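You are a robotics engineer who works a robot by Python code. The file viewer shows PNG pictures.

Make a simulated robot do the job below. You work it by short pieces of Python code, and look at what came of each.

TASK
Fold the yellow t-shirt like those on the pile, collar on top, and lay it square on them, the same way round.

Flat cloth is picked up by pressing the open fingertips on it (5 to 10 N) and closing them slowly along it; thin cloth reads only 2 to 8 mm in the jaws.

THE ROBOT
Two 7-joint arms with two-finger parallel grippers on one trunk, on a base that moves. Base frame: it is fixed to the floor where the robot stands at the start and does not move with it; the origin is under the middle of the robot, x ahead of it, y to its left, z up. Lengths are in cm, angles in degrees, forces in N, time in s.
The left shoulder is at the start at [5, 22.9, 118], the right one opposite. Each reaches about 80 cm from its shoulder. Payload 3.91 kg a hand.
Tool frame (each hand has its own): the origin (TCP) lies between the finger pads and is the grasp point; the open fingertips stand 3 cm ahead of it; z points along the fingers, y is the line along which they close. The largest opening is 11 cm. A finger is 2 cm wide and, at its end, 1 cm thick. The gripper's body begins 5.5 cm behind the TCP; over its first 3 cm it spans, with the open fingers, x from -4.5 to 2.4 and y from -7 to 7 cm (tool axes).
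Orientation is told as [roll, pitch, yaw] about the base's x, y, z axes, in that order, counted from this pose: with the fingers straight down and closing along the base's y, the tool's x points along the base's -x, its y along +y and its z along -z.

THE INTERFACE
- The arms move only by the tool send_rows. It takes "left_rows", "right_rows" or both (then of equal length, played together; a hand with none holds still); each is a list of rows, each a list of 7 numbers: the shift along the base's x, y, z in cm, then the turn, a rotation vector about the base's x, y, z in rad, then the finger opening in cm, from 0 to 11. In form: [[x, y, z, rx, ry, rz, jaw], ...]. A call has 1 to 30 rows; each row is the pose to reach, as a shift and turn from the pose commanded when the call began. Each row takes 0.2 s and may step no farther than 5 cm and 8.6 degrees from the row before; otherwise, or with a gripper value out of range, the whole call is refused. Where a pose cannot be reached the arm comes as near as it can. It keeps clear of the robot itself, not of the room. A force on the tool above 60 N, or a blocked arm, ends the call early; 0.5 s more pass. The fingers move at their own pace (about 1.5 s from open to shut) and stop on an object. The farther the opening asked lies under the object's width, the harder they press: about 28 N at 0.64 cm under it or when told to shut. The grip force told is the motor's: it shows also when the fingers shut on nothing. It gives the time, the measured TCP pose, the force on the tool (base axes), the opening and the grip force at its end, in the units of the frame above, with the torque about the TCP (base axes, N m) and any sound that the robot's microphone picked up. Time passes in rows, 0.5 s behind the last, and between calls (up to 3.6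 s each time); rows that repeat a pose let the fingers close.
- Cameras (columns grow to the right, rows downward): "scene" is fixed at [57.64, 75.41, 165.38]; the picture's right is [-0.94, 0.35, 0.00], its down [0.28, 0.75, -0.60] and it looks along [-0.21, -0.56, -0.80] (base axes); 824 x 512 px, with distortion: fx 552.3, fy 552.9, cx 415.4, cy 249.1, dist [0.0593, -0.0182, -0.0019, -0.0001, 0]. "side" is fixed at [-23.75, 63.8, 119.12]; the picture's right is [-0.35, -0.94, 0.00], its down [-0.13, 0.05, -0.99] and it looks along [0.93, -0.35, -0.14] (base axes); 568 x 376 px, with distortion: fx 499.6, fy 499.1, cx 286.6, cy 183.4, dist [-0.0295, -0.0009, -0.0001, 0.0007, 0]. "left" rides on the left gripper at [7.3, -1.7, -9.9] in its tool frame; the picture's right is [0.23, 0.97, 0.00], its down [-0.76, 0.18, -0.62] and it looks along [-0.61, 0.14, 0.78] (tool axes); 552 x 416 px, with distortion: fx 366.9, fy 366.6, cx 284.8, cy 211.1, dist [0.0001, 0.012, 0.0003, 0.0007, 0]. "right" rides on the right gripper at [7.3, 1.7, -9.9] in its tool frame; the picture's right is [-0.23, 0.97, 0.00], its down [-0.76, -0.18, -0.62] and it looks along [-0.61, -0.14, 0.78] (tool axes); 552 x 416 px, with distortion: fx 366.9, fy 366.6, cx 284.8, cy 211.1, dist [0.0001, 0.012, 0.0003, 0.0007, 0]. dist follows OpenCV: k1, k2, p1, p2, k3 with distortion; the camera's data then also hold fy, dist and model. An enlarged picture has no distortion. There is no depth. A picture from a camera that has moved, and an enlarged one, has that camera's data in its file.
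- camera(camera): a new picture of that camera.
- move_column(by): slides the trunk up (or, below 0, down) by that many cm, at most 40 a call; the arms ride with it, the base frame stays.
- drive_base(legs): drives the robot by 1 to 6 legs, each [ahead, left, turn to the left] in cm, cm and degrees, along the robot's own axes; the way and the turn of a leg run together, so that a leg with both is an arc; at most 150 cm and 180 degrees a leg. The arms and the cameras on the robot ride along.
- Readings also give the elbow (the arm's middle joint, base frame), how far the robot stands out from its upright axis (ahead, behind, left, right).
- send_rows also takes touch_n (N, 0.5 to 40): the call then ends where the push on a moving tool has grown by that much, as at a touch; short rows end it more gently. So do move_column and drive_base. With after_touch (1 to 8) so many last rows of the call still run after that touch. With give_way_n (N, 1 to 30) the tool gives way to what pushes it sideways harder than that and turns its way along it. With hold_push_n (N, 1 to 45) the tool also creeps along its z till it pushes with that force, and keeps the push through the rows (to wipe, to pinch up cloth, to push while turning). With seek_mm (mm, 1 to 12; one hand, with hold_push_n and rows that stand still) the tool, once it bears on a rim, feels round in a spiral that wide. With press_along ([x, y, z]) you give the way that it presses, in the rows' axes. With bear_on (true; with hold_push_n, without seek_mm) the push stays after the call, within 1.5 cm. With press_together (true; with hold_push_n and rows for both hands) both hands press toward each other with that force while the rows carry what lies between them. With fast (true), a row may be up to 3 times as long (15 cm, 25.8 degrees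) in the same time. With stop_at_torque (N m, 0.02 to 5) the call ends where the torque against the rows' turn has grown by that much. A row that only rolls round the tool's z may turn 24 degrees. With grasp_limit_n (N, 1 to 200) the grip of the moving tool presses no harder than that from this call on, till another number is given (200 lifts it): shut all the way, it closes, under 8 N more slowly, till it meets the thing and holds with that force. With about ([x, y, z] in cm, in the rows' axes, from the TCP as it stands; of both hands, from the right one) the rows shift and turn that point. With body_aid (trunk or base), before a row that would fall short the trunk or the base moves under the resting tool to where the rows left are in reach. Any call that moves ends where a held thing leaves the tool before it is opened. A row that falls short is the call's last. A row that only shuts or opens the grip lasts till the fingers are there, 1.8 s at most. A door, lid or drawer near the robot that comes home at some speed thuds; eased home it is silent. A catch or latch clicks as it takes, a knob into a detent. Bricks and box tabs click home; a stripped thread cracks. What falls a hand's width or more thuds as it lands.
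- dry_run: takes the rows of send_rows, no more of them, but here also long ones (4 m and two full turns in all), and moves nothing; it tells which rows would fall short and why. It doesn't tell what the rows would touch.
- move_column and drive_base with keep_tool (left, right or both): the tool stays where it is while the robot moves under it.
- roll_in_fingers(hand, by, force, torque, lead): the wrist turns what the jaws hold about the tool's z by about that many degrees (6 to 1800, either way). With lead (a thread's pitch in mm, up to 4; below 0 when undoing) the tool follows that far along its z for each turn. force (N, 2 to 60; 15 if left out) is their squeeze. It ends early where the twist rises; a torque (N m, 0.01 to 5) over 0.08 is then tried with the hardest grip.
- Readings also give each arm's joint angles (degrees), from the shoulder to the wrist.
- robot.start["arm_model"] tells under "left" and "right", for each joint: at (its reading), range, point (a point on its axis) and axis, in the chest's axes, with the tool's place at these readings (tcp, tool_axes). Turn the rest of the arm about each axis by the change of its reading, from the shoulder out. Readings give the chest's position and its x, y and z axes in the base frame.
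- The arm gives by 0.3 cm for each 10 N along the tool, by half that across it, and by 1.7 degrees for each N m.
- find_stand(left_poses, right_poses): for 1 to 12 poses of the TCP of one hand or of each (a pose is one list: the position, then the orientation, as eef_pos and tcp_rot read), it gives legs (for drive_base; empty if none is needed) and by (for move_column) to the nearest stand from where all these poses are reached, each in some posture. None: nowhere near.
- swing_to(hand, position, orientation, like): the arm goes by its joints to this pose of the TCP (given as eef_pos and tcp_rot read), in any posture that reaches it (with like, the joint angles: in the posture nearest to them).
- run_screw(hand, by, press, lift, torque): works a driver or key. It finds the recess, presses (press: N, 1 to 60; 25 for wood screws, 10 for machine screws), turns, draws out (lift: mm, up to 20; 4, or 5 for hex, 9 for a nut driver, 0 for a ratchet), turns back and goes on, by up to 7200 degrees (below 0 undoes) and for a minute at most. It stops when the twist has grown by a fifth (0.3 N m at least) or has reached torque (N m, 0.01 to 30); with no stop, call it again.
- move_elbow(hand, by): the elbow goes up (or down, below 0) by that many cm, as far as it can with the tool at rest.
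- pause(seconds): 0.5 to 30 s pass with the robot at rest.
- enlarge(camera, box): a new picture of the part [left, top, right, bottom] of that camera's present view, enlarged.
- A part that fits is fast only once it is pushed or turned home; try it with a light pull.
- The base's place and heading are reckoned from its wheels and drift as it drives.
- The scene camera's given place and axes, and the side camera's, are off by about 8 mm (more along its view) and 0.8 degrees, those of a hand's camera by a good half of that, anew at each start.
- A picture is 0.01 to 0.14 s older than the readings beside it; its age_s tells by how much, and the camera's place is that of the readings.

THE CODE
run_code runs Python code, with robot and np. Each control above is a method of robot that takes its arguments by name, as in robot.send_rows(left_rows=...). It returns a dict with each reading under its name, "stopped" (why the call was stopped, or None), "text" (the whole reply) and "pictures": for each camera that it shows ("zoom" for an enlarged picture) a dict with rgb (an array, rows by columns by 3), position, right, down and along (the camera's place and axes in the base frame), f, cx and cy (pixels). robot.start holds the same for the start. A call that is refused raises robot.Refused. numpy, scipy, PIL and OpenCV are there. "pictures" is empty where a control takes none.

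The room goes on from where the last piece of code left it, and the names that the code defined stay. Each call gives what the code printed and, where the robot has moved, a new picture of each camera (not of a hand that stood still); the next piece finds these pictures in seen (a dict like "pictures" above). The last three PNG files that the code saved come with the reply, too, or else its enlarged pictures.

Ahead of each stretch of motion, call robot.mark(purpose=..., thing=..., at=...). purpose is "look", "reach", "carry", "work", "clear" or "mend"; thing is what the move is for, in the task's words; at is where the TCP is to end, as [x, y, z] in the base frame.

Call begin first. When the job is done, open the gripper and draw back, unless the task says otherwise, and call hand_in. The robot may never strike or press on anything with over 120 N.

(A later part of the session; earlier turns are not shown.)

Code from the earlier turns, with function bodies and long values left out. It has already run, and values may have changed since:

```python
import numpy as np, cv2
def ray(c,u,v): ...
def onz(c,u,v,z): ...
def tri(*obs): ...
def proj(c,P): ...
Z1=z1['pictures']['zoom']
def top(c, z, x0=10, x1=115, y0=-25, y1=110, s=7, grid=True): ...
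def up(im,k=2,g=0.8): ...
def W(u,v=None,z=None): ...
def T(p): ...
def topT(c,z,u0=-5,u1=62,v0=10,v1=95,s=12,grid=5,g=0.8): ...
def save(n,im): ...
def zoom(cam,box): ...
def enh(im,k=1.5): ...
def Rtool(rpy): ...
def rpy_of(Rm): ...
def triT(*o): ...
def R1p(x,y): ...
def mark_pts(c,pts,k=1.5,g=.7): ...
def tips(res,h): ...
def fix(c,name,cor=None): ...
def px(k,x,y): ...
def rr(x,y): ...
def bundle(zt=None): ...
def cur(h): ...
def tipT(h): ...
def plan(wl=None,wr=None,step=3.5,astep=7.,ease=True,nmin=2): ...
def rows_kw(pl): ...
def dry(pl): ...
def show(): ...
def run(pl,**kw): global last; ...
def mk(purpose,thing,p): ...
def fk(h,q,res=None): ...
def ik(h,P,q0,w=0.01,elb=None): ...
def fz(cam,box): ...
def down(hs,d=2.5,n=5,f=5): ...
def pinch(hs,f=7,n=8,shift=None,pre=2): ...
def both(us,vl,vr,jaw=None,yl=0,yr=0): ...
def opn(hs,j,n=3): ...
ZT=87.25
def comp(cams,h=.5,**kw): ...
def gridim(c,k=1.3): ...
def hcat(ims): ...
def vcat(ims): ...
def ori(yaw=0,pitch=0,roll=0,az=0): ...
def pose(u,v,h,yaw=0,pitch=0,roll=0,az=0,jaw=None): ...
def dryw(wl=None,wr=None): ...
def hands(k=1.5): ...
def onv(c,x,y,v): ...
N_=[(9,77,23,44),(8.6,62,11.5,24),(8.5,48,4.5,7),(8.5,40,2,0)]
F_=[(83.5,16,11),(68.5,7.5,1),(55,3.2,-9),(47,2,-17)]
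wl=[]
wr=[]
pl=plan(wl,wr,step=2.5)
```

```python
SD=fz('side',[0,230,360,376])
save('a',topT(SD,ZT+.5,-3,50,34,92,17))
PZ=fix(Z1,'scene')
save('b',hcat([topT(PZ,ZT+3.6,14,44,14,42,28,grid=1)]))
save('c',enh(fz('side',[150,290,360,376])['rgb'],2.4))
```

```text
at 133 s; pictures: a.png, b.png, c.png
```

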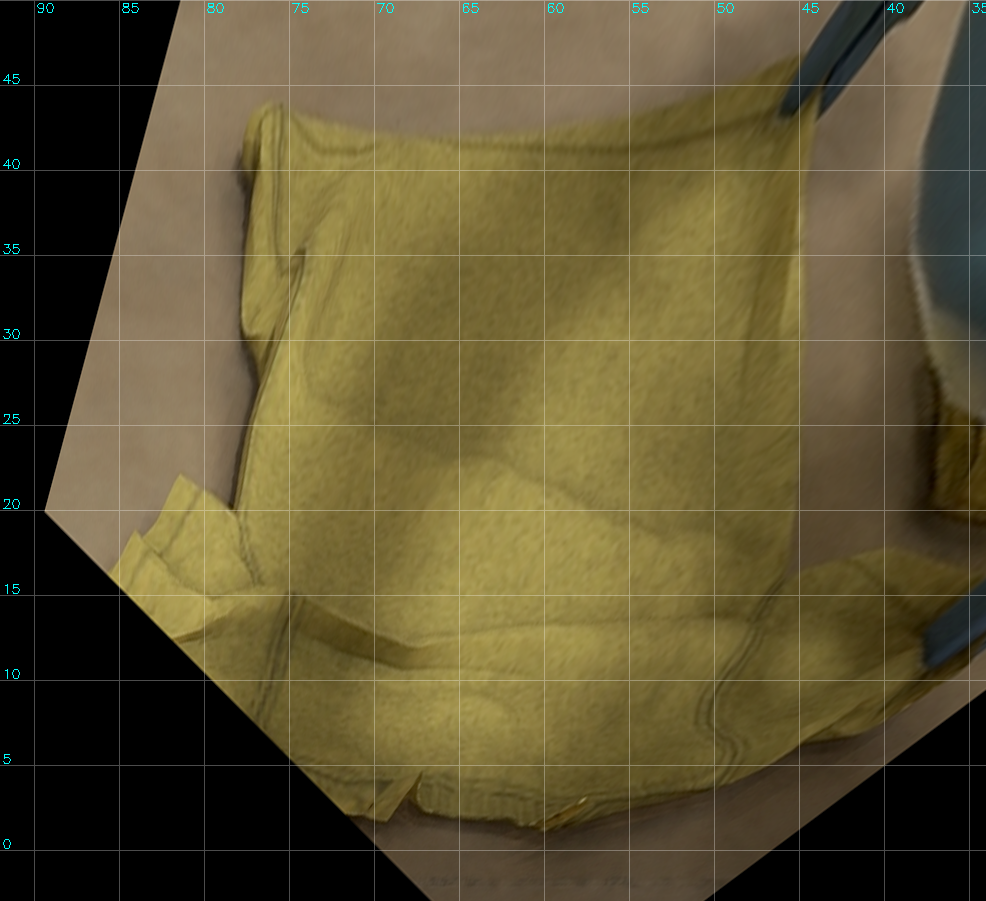

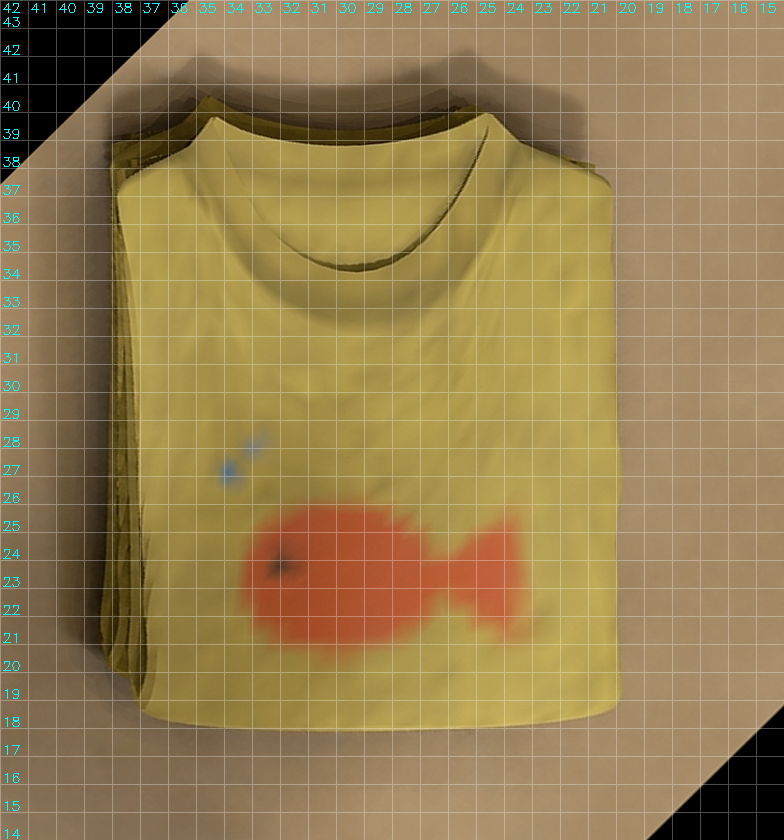

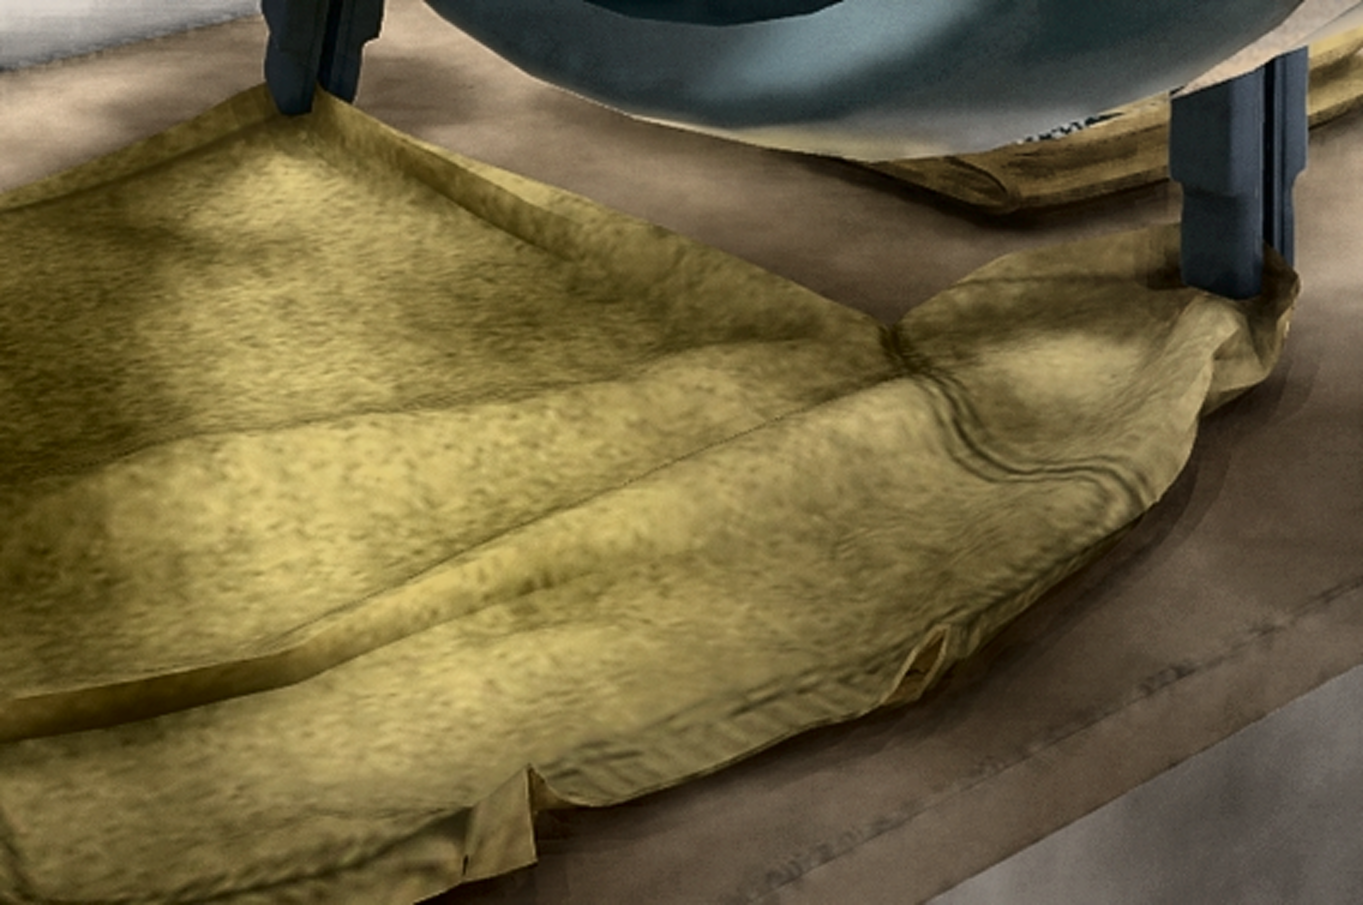

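```python
def arc(p0,p1,hmax,hend,n=5,h0=None):
    out=[]
    for i in range(1,n+1):
        a=np.pi*i/n;s=(1-np.cos(a))/2
        out.append((p0[0]+(p1[0]-p0[0])*s,p0[1]+(p1[1]-p0[1])*s,(h0 if h0 is not None else hend)*(1-s)+hend*s+(hmax-hend)*np.sin(a),s))
    return out
for ro in (0,12,25):
    wr=[pose(u,v,h,roll=ro*s) for u,v,h,s in arc((8.6,40.1),(10.4,68.8),11,1.5,6,2)]
    wl=[pose(u,v,h,pitch=30-4*s,az=-17+10*s,roll=-10*s) for u,v,h,s in arc((40.25,47.1),(41,57.9),4.8,1.4,6,2)]
    dry(plan(wl,wr,step=2))
```

```text
20 rows: every row is in reach
20 rows: every row is in reach
20 rows: every row is in reach
at 133 s; pictures: scene, side
```

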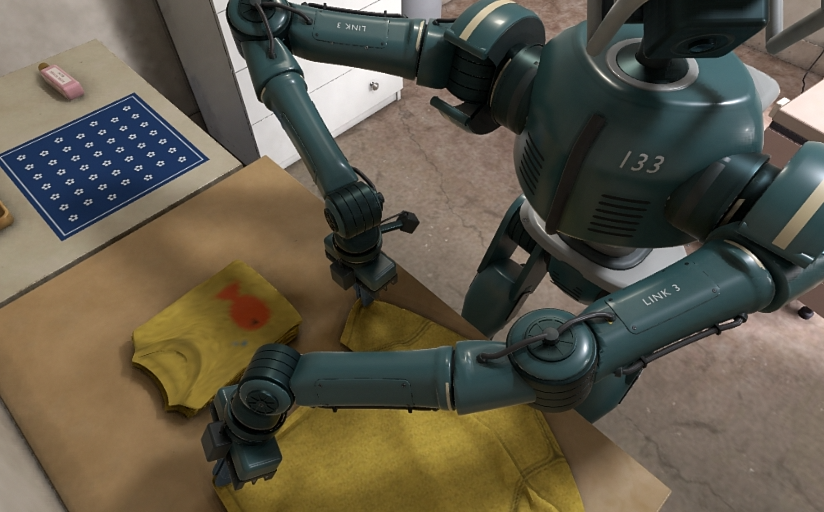

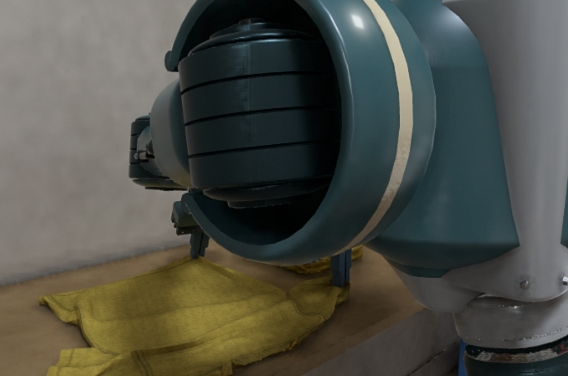

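```python
wr=[pose(u,v,h,roll=4*s) for u,v,h,s in arc((8.6,40.1),(10.2,68.3),11.5,2.2,6,2)]
wl=[pose(u,v,h,pitch=30-4*s,az=-17+10*s,roll=-10*s) for u,v,h,s in arc((40.25,47.1),(41.2,57.9),5,1.8,6,2)]
mk('work','yellow t-shirt: fold the right side in',wl[-1])
run(plan(wl,wr,step=2));show()
save('a',enh(fz('side',[0,230,340,376])['rgb'],2.4));save('b',topT(fz('scene',[200,260,680,512]),ZT+.6,-3,48,34,92,19));hands
```

```text
["left joints allow a turn about the tool's z of: [30.0, -320.0]", "right joints allow a turn about the tool's z of: [260.0, -90.0]"]
left tip [41.25 57.83  1.8 ] open 0.21 F [-0.2 -0.8 -0.5] grip 27.4 q [82.5, 5.3, -96.6, 54.1, -103.6, 54.2, -135.6] elbow [ 11.  84. 114.]
right tip [10.14 68.45  2.26] open 0.25 F [ 0.  -0.1 -0.7] grip 28.1 q [98.4, 0.1, -110.2, 99.6, -85.4, 65.2, -82.5] elbow [ 12.  39. 122.]
stopped None t 137.8 chest [-24.2  59.9 118.3]
at 138 s; pictures: scene, right, left, side, a.png, b.png
```

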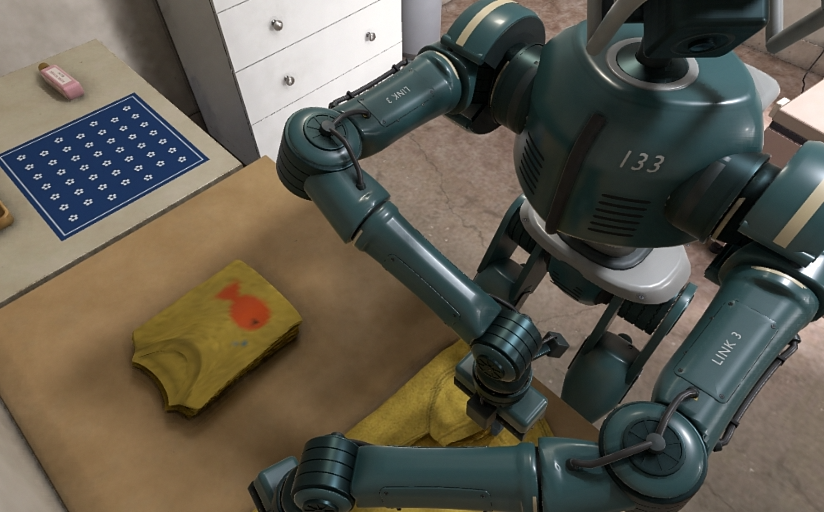

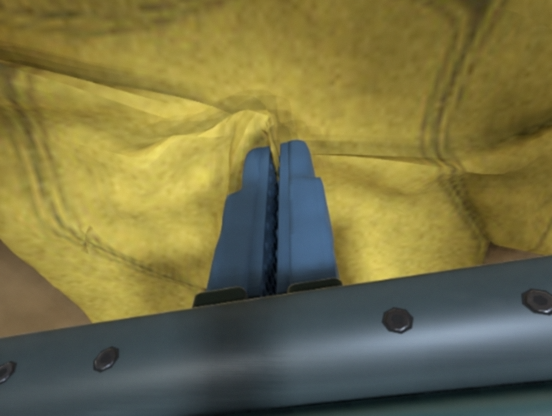

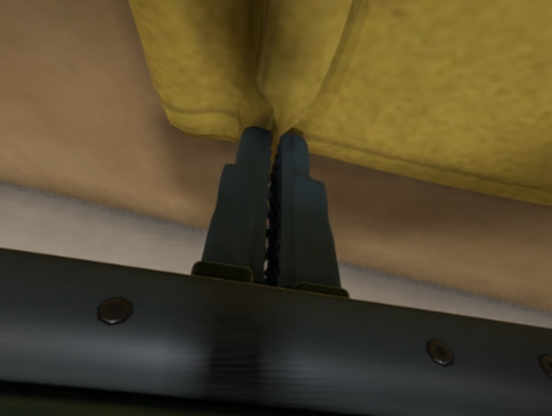

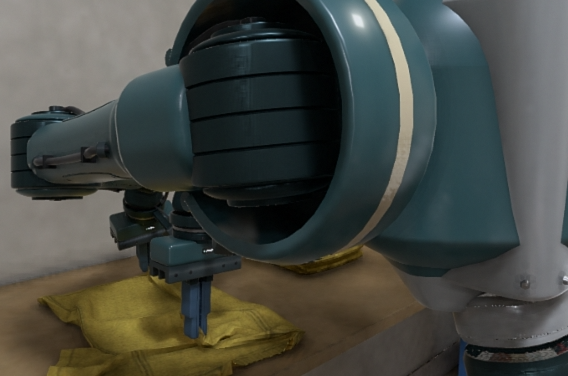

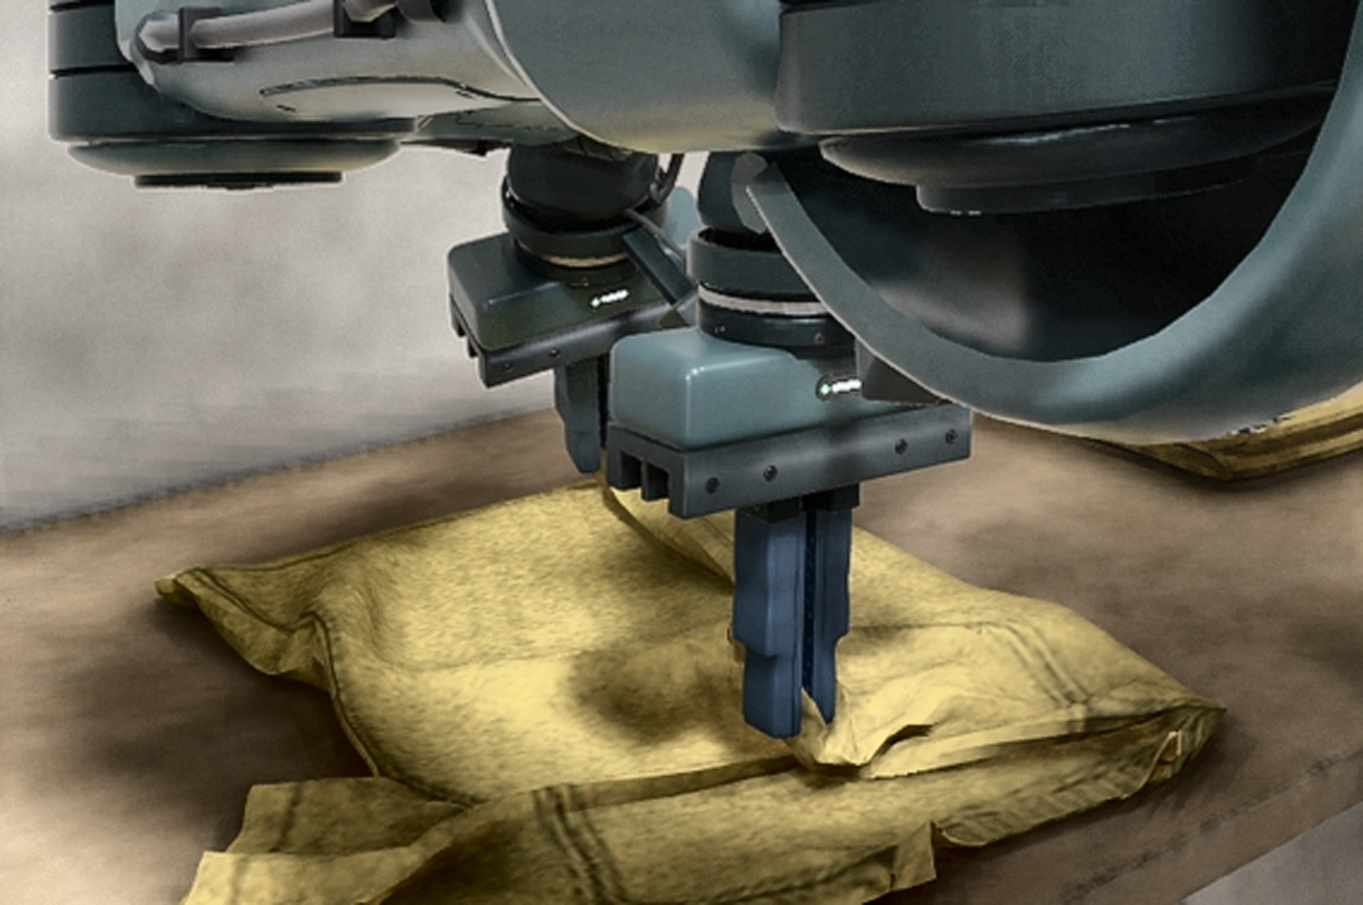

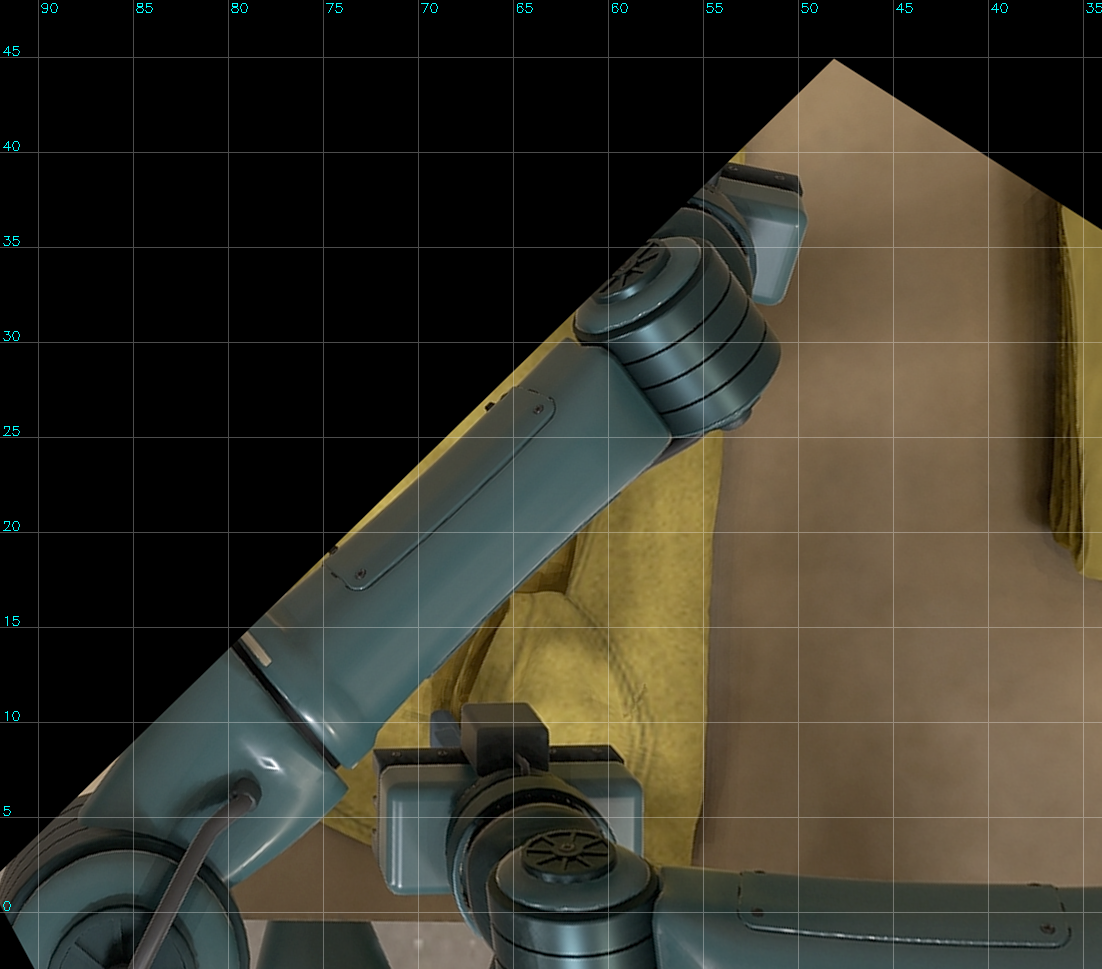

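```python
mk('clear','yellow t-shirt right flap',pose(27,80,16))
run(plan([pose(41.2,58,1.3,pitch=26,az=-7,roll=-10,jaw=0.0)],[pose(10.2,68.5,1.6,roll=4,jaw=0.0)]))
opn(['left','right'],2.6,3)
wl=[pose(40.5,59.5,4.5,pitch=26,az=-7,roll=-8,jaw=3.2),pose(35,70,12,pitch=18,az=-3),pose(26,80,17,pitch=5,jaw=5)]
wr=[pose(10.2,69,5,roll=5,jaw=3.2),pose(10,66,11,roll=5),pose(12,62,17,pitch=5,jaw=4)]
pl=plan(wl,wr);dry(pl);run(pl);show()
HL=fz('left',[0,0,420,300]);HR=fz('right',[0,0,552,300])
save('a',enh(HL['rgb'][::-1,::-1],2));save('b',hcat([topT(HL,ZT+.6,20,48,62,88,26,grid=2),topT(HR,ZT+.8,10,48,48,84,19,grid=2)]));save('c',enh(fz('side',[0,230,340,376])['rgb'],2.4))
```

```text
["left joints allow a turn about the tool's z of: [30.0, -320.0]", "right joints allow a turn about the tool's z of: [260.0, -80.0]"]
["left joints allow a turn about the tool's z of: [30.0, -320.0]", "right joints allow a turn about the tool's z of: [260.0, -80.0]"]
10 rows: every row is in reach
["left joints allow a turn about the tool's z of: [40.0, -300.0]", "right joints allow a turn about the tool's z of: [320.0, -80.0]"]
left tip [25.88 79.88 16.89] open 5.02 F [0.1 0.5 0.5] grip 0.0 q [102.8, 42.6, -93.4, 95.1, -84.1, 91.2, -128.0] elbow [  4. 102. 124.]
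right tip [12.03 61.9  16.94] open 3.96 F [0.4 0.  0.3] grip 0.1 q [114.6, 12.7, -99.4, 108.0, -73.2, 79.4, -87.9] elbow [  9.  32. 131.]
stopped None t 147.2 chest [-24.3  60.  118.2]
at 147 s; pictures: scene, right, left, side, a.png, b.png, c.png
```

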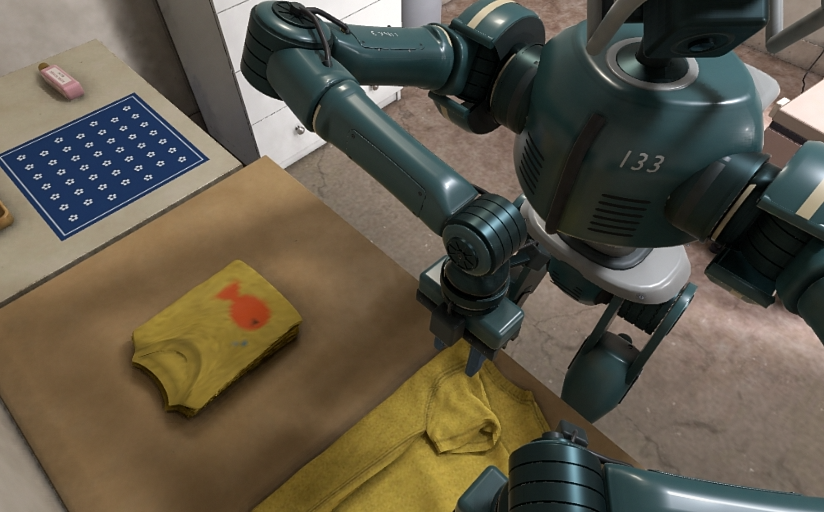

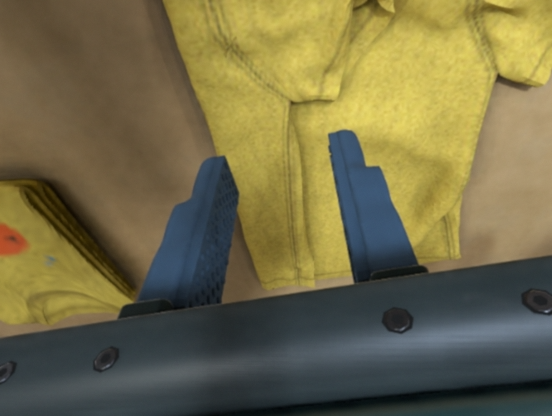

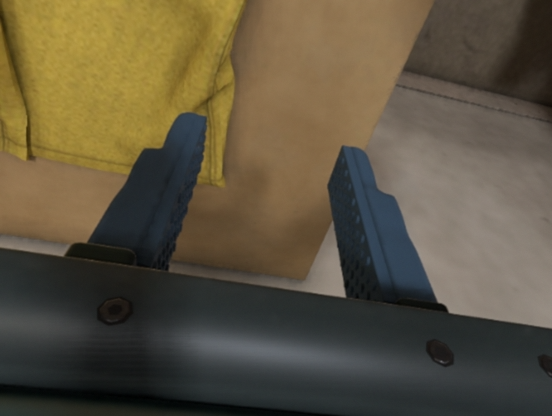

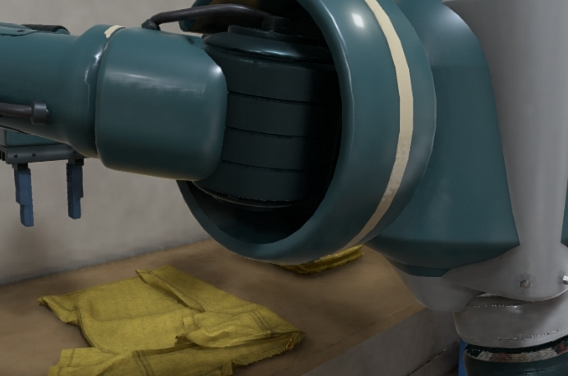

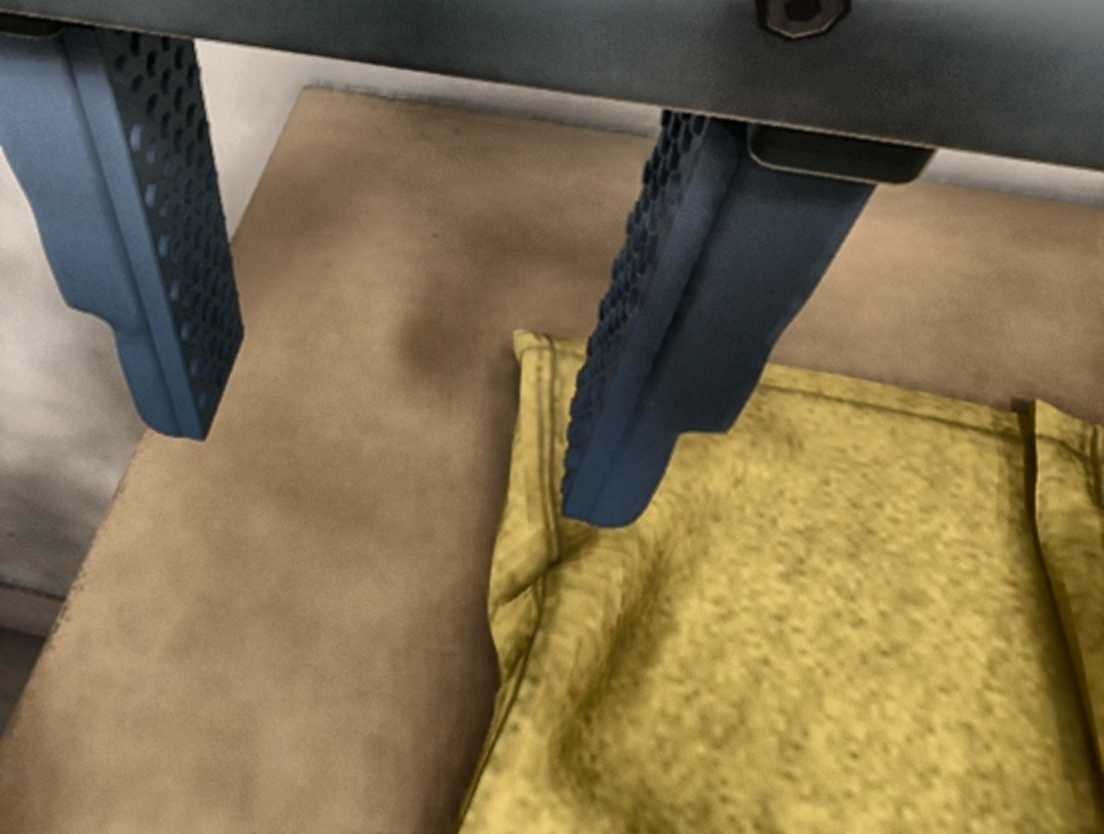

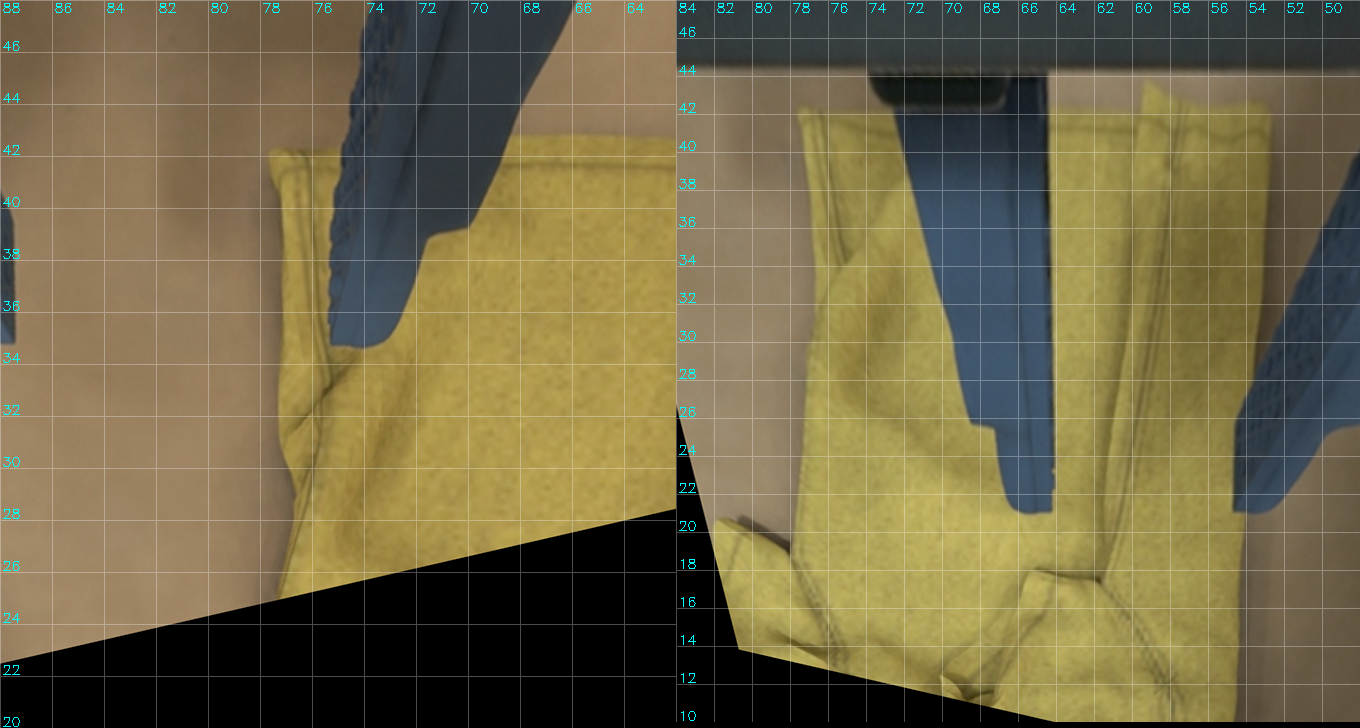

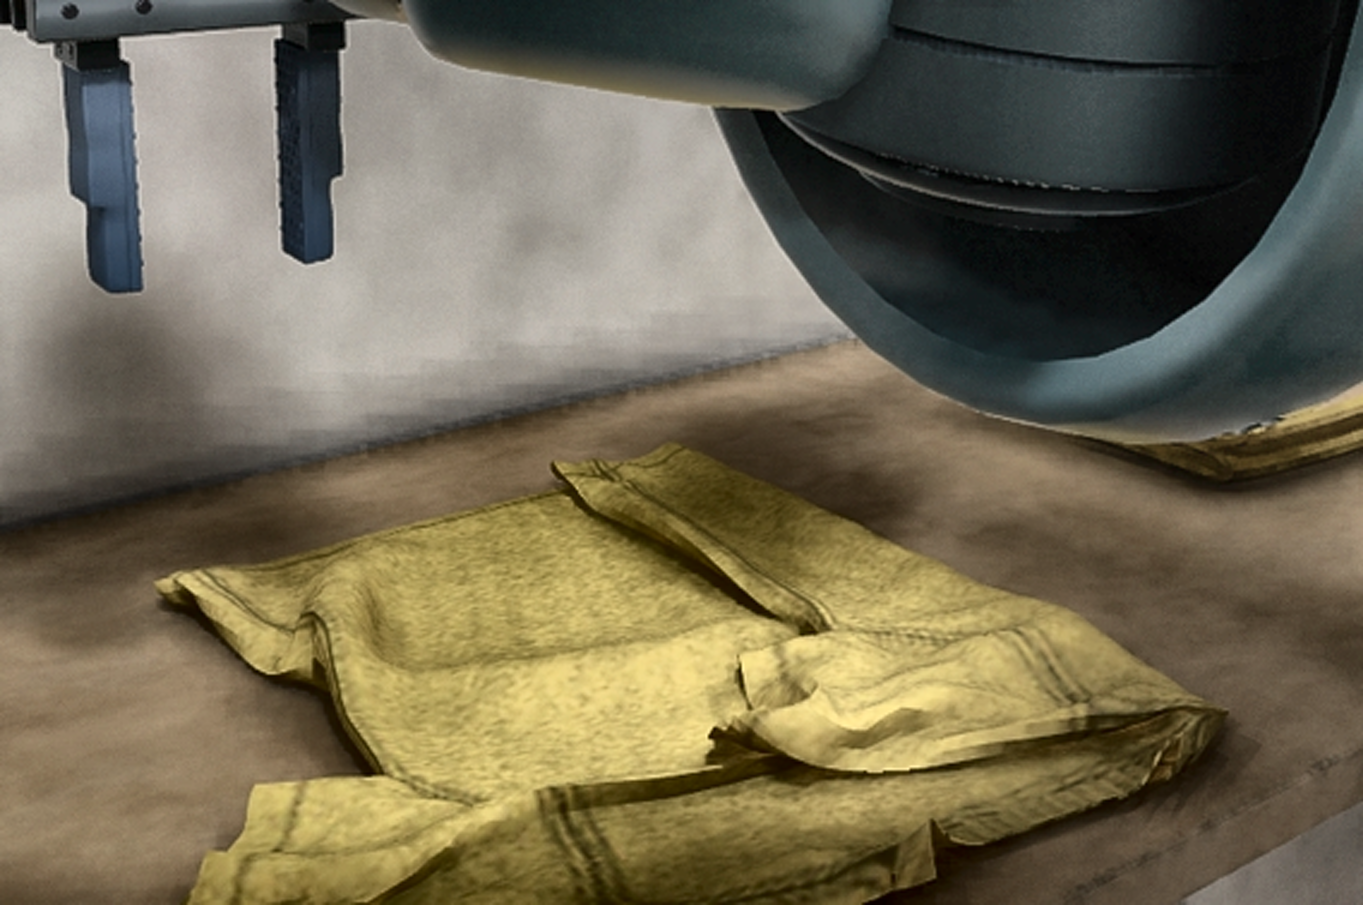

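```python
wl=[pose(14,85,16,az=8),pose(6.5,84,13,az=18,jaw=4)];wr=[pose(17,63,16,pitch=12,az=6),pose(31,69,11,pitch=30,az=18)]
dryw(wl+[pose(12,84,.3,az=28),pose(10,85,2,az=20),pose(9,72,11),pose(8,60,2)],wr+[pose(40.6,76.6,.6,pitch=38,az=22),pose(40.8,76.6,2,pitch=38,az=22),pose(40.6,71,5,pitch=34,az=16),pose(40,65,2,pitch=28,az=10)])
```

```text
every row is in reach
at 147 s; pictures: scene, side
```

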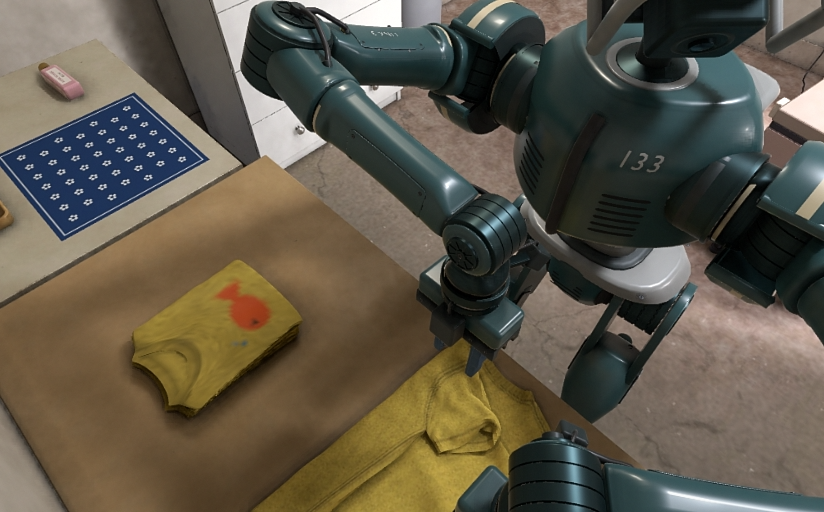

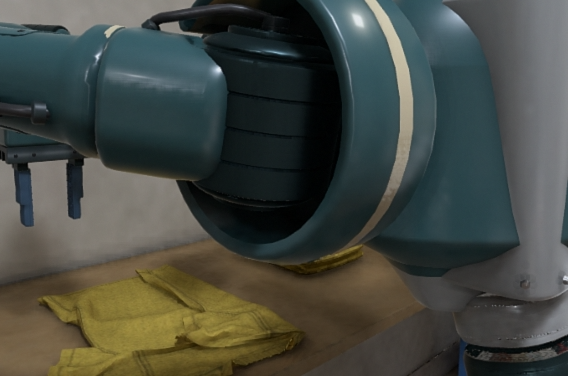

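```python
wl=[pose(14,85,16,az=4),pose(6,85.5,13,az=10,jaw=5)]
mk('reach','yellow t-shirt left sleeve',wl[-1])
run(plan(wl,None));show()
HL=fz('left',[0,0,420,300]);CS=fz('scene',[370,310,640,512])
save('a',hcat([topT(HL,ZT+.6,2,28,68,92,28,grid=2),topT(CS,ZT+.8,-2,28,52,88,24,grid=2)]));save('b',enh(HL['rgb'][::-1,::-1],2))
```

```text
["left joints allow a turn about the tool's z of: [60.0, -270.0]"]
left tip [ 5.9  85.49 13.09] open 5.02 F [ 0.3 -1.2  0.5] grip 0.0 q [103.5, 72.6, -94.3, 137.6, -80.9, 92.7, -105.1] elbow [ -9. 112. 120.]
right tip [12.05 61.88 16.91] open 3.96 F [ 0.4 -0.3  0.1] grip 0.2 q [114.8, 12.8, -99.2, 107.8, -72.9, 79.7, -88.1] elbow [  9.  32. 131.]
stopped None t 149.2 chest [-24.3  59.8 118.1]
at 149 s; pictures: scene, left, side, a.png, b.png
```

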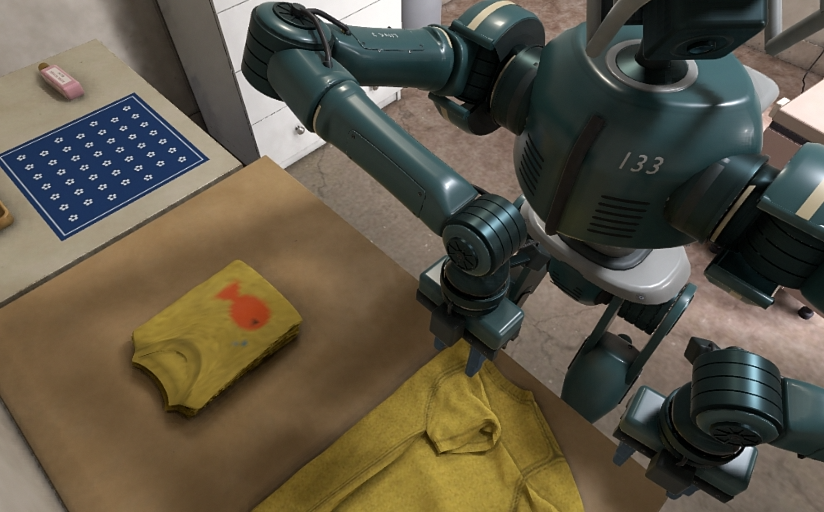

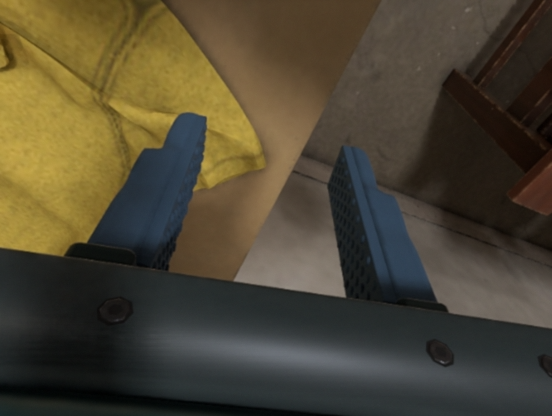

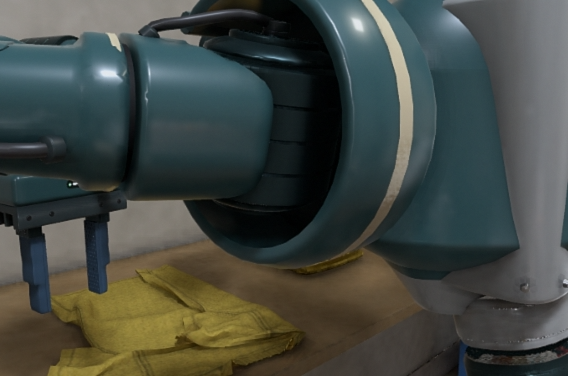

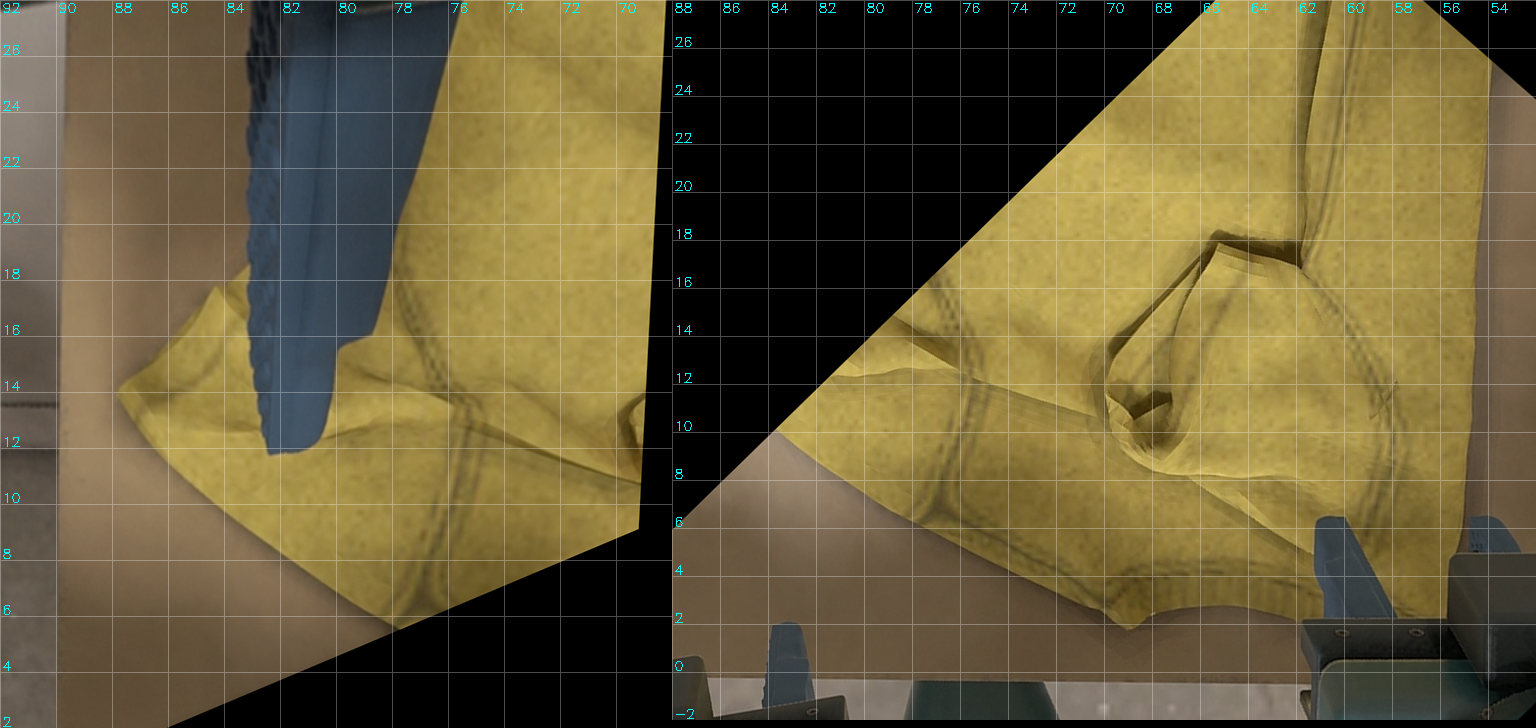

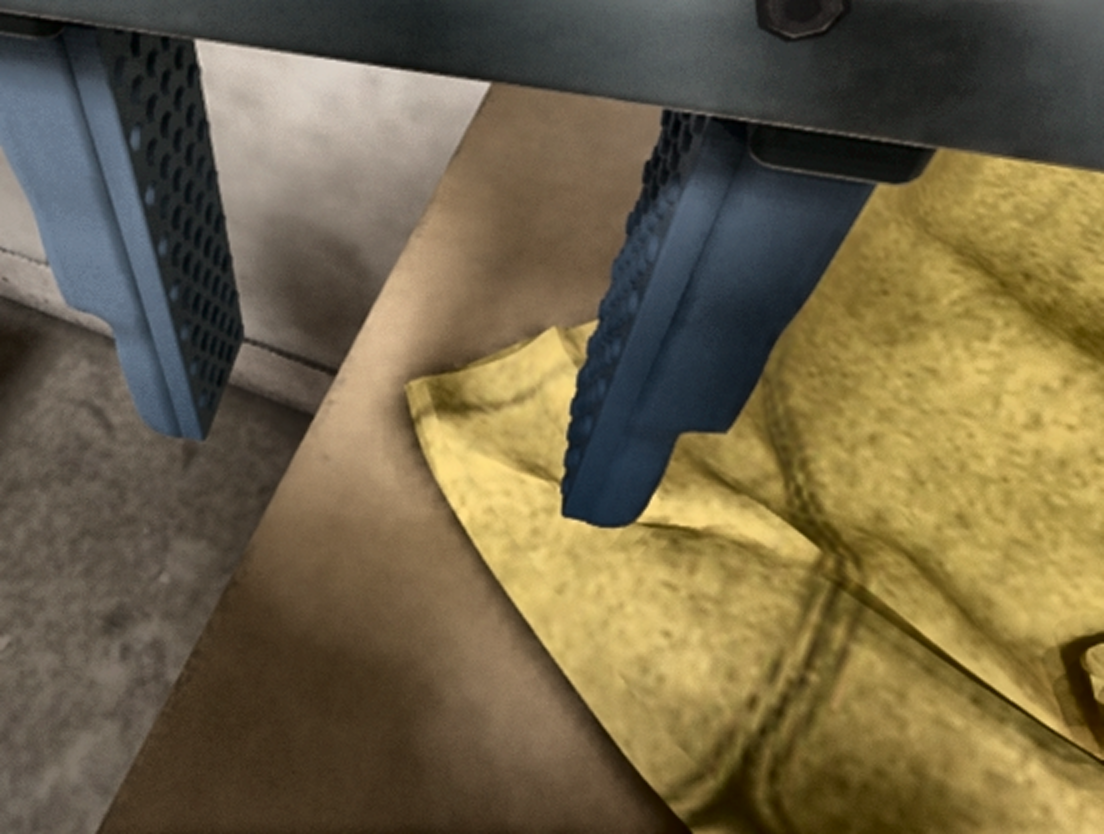

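```python
wl=[pose(9,86,11,az=-5,jaw=3.5),pose(14,86.2,5,az=-34,jaw=3.5),pose(14.55,86.25,1.7,az=-38)]
wr=[pose(28,68,13,pitch=26,az=15,jaw=3.5),pose(38.5,76,5,pitch=35,az=20),pose(40.2,76.8,1.7,pitch=35,az=20)]
dryw(wl+[pose(14.55,86.25,0,az=-38)],wr+[pose(40.3,76.8,.5,pitch=35,az=20)])
pl=plan(wl,wr,step=3);dry(pl)
```

```text
right hand would fall short: row 4 (row 4: joint 2 at its end (1 is at the shoulder); short by 0.6 cm and 0.0 degrees; the last pose is in reach with the trunk moved by -5.0 cm; with body_aid the robot looks for a place from which the rows are in reach)
13 rows: every row is in reach
at 149 s; pictures: scene, side
```

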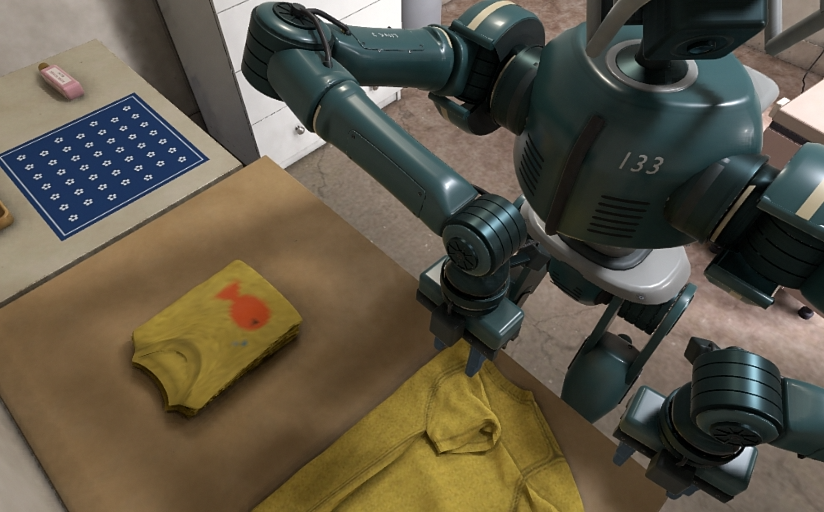

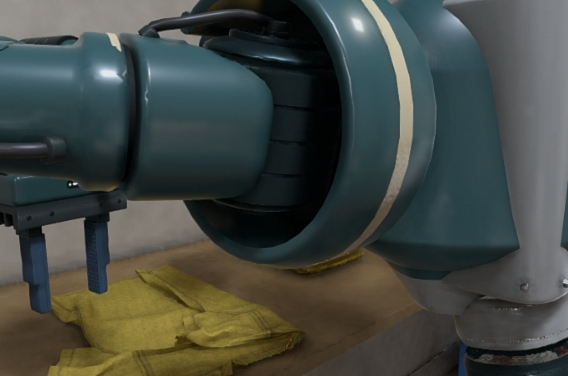

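```python
wr=[pose(28,68,13,pitch=27,az=20,jaw=3.5),pose(38.5,75.8,5,pitch=37,az=29),pose(40.1,76.8,1.8,pitch=37,az=29)]
dryw(wl+[pose(14.55,86.25,0,az=-38)],wr+[pose(40.6,77.6,.3,pitch=37,az=29)])
r_=robot.dry_run(**rows_kw(plan(wl+[pose(14.55,86.25,0,az=-38)],wr+[pose(40.5,77.3,.3,pitch=37,az=29)],step=3)));print(r_['text'])
if 'every row is in reach' in r_['text']:
    mk('reach','yellow t-shirt left sleeve and hem corner',wr[-1])
    run(plan(wl,wr,step=3));show();hands()
```

```text
every row is in reach
every row is in reach
["left joints allow a turn about the tool's z of: [10.0, -330.0]", "right joints allow a turn about the tool's z of: [320.0, -30.0]"]
left tip [14.81 86.24  1.76] open 3.53 F [-0.2 -0.8  0.1] grip 0.1 q [89.3, 62.3, -103.2, 117.7, -96.9, 77.9, -162.0] elbow [ -3. 110. 117.]
right tip [39.96 76.97  1.78] open 3.55 F [0.5 0.2 0.7] grip 0.0 q [83.3, -17.7, -109.0, 35.6, -101.2, 42.5, -144.0] elbow [  9.  48. 114.]
stopped None t 152.3 chest [-24.3  59.8 118.1]
at 152 s; pictures: scene, right, left, side, a.png
```

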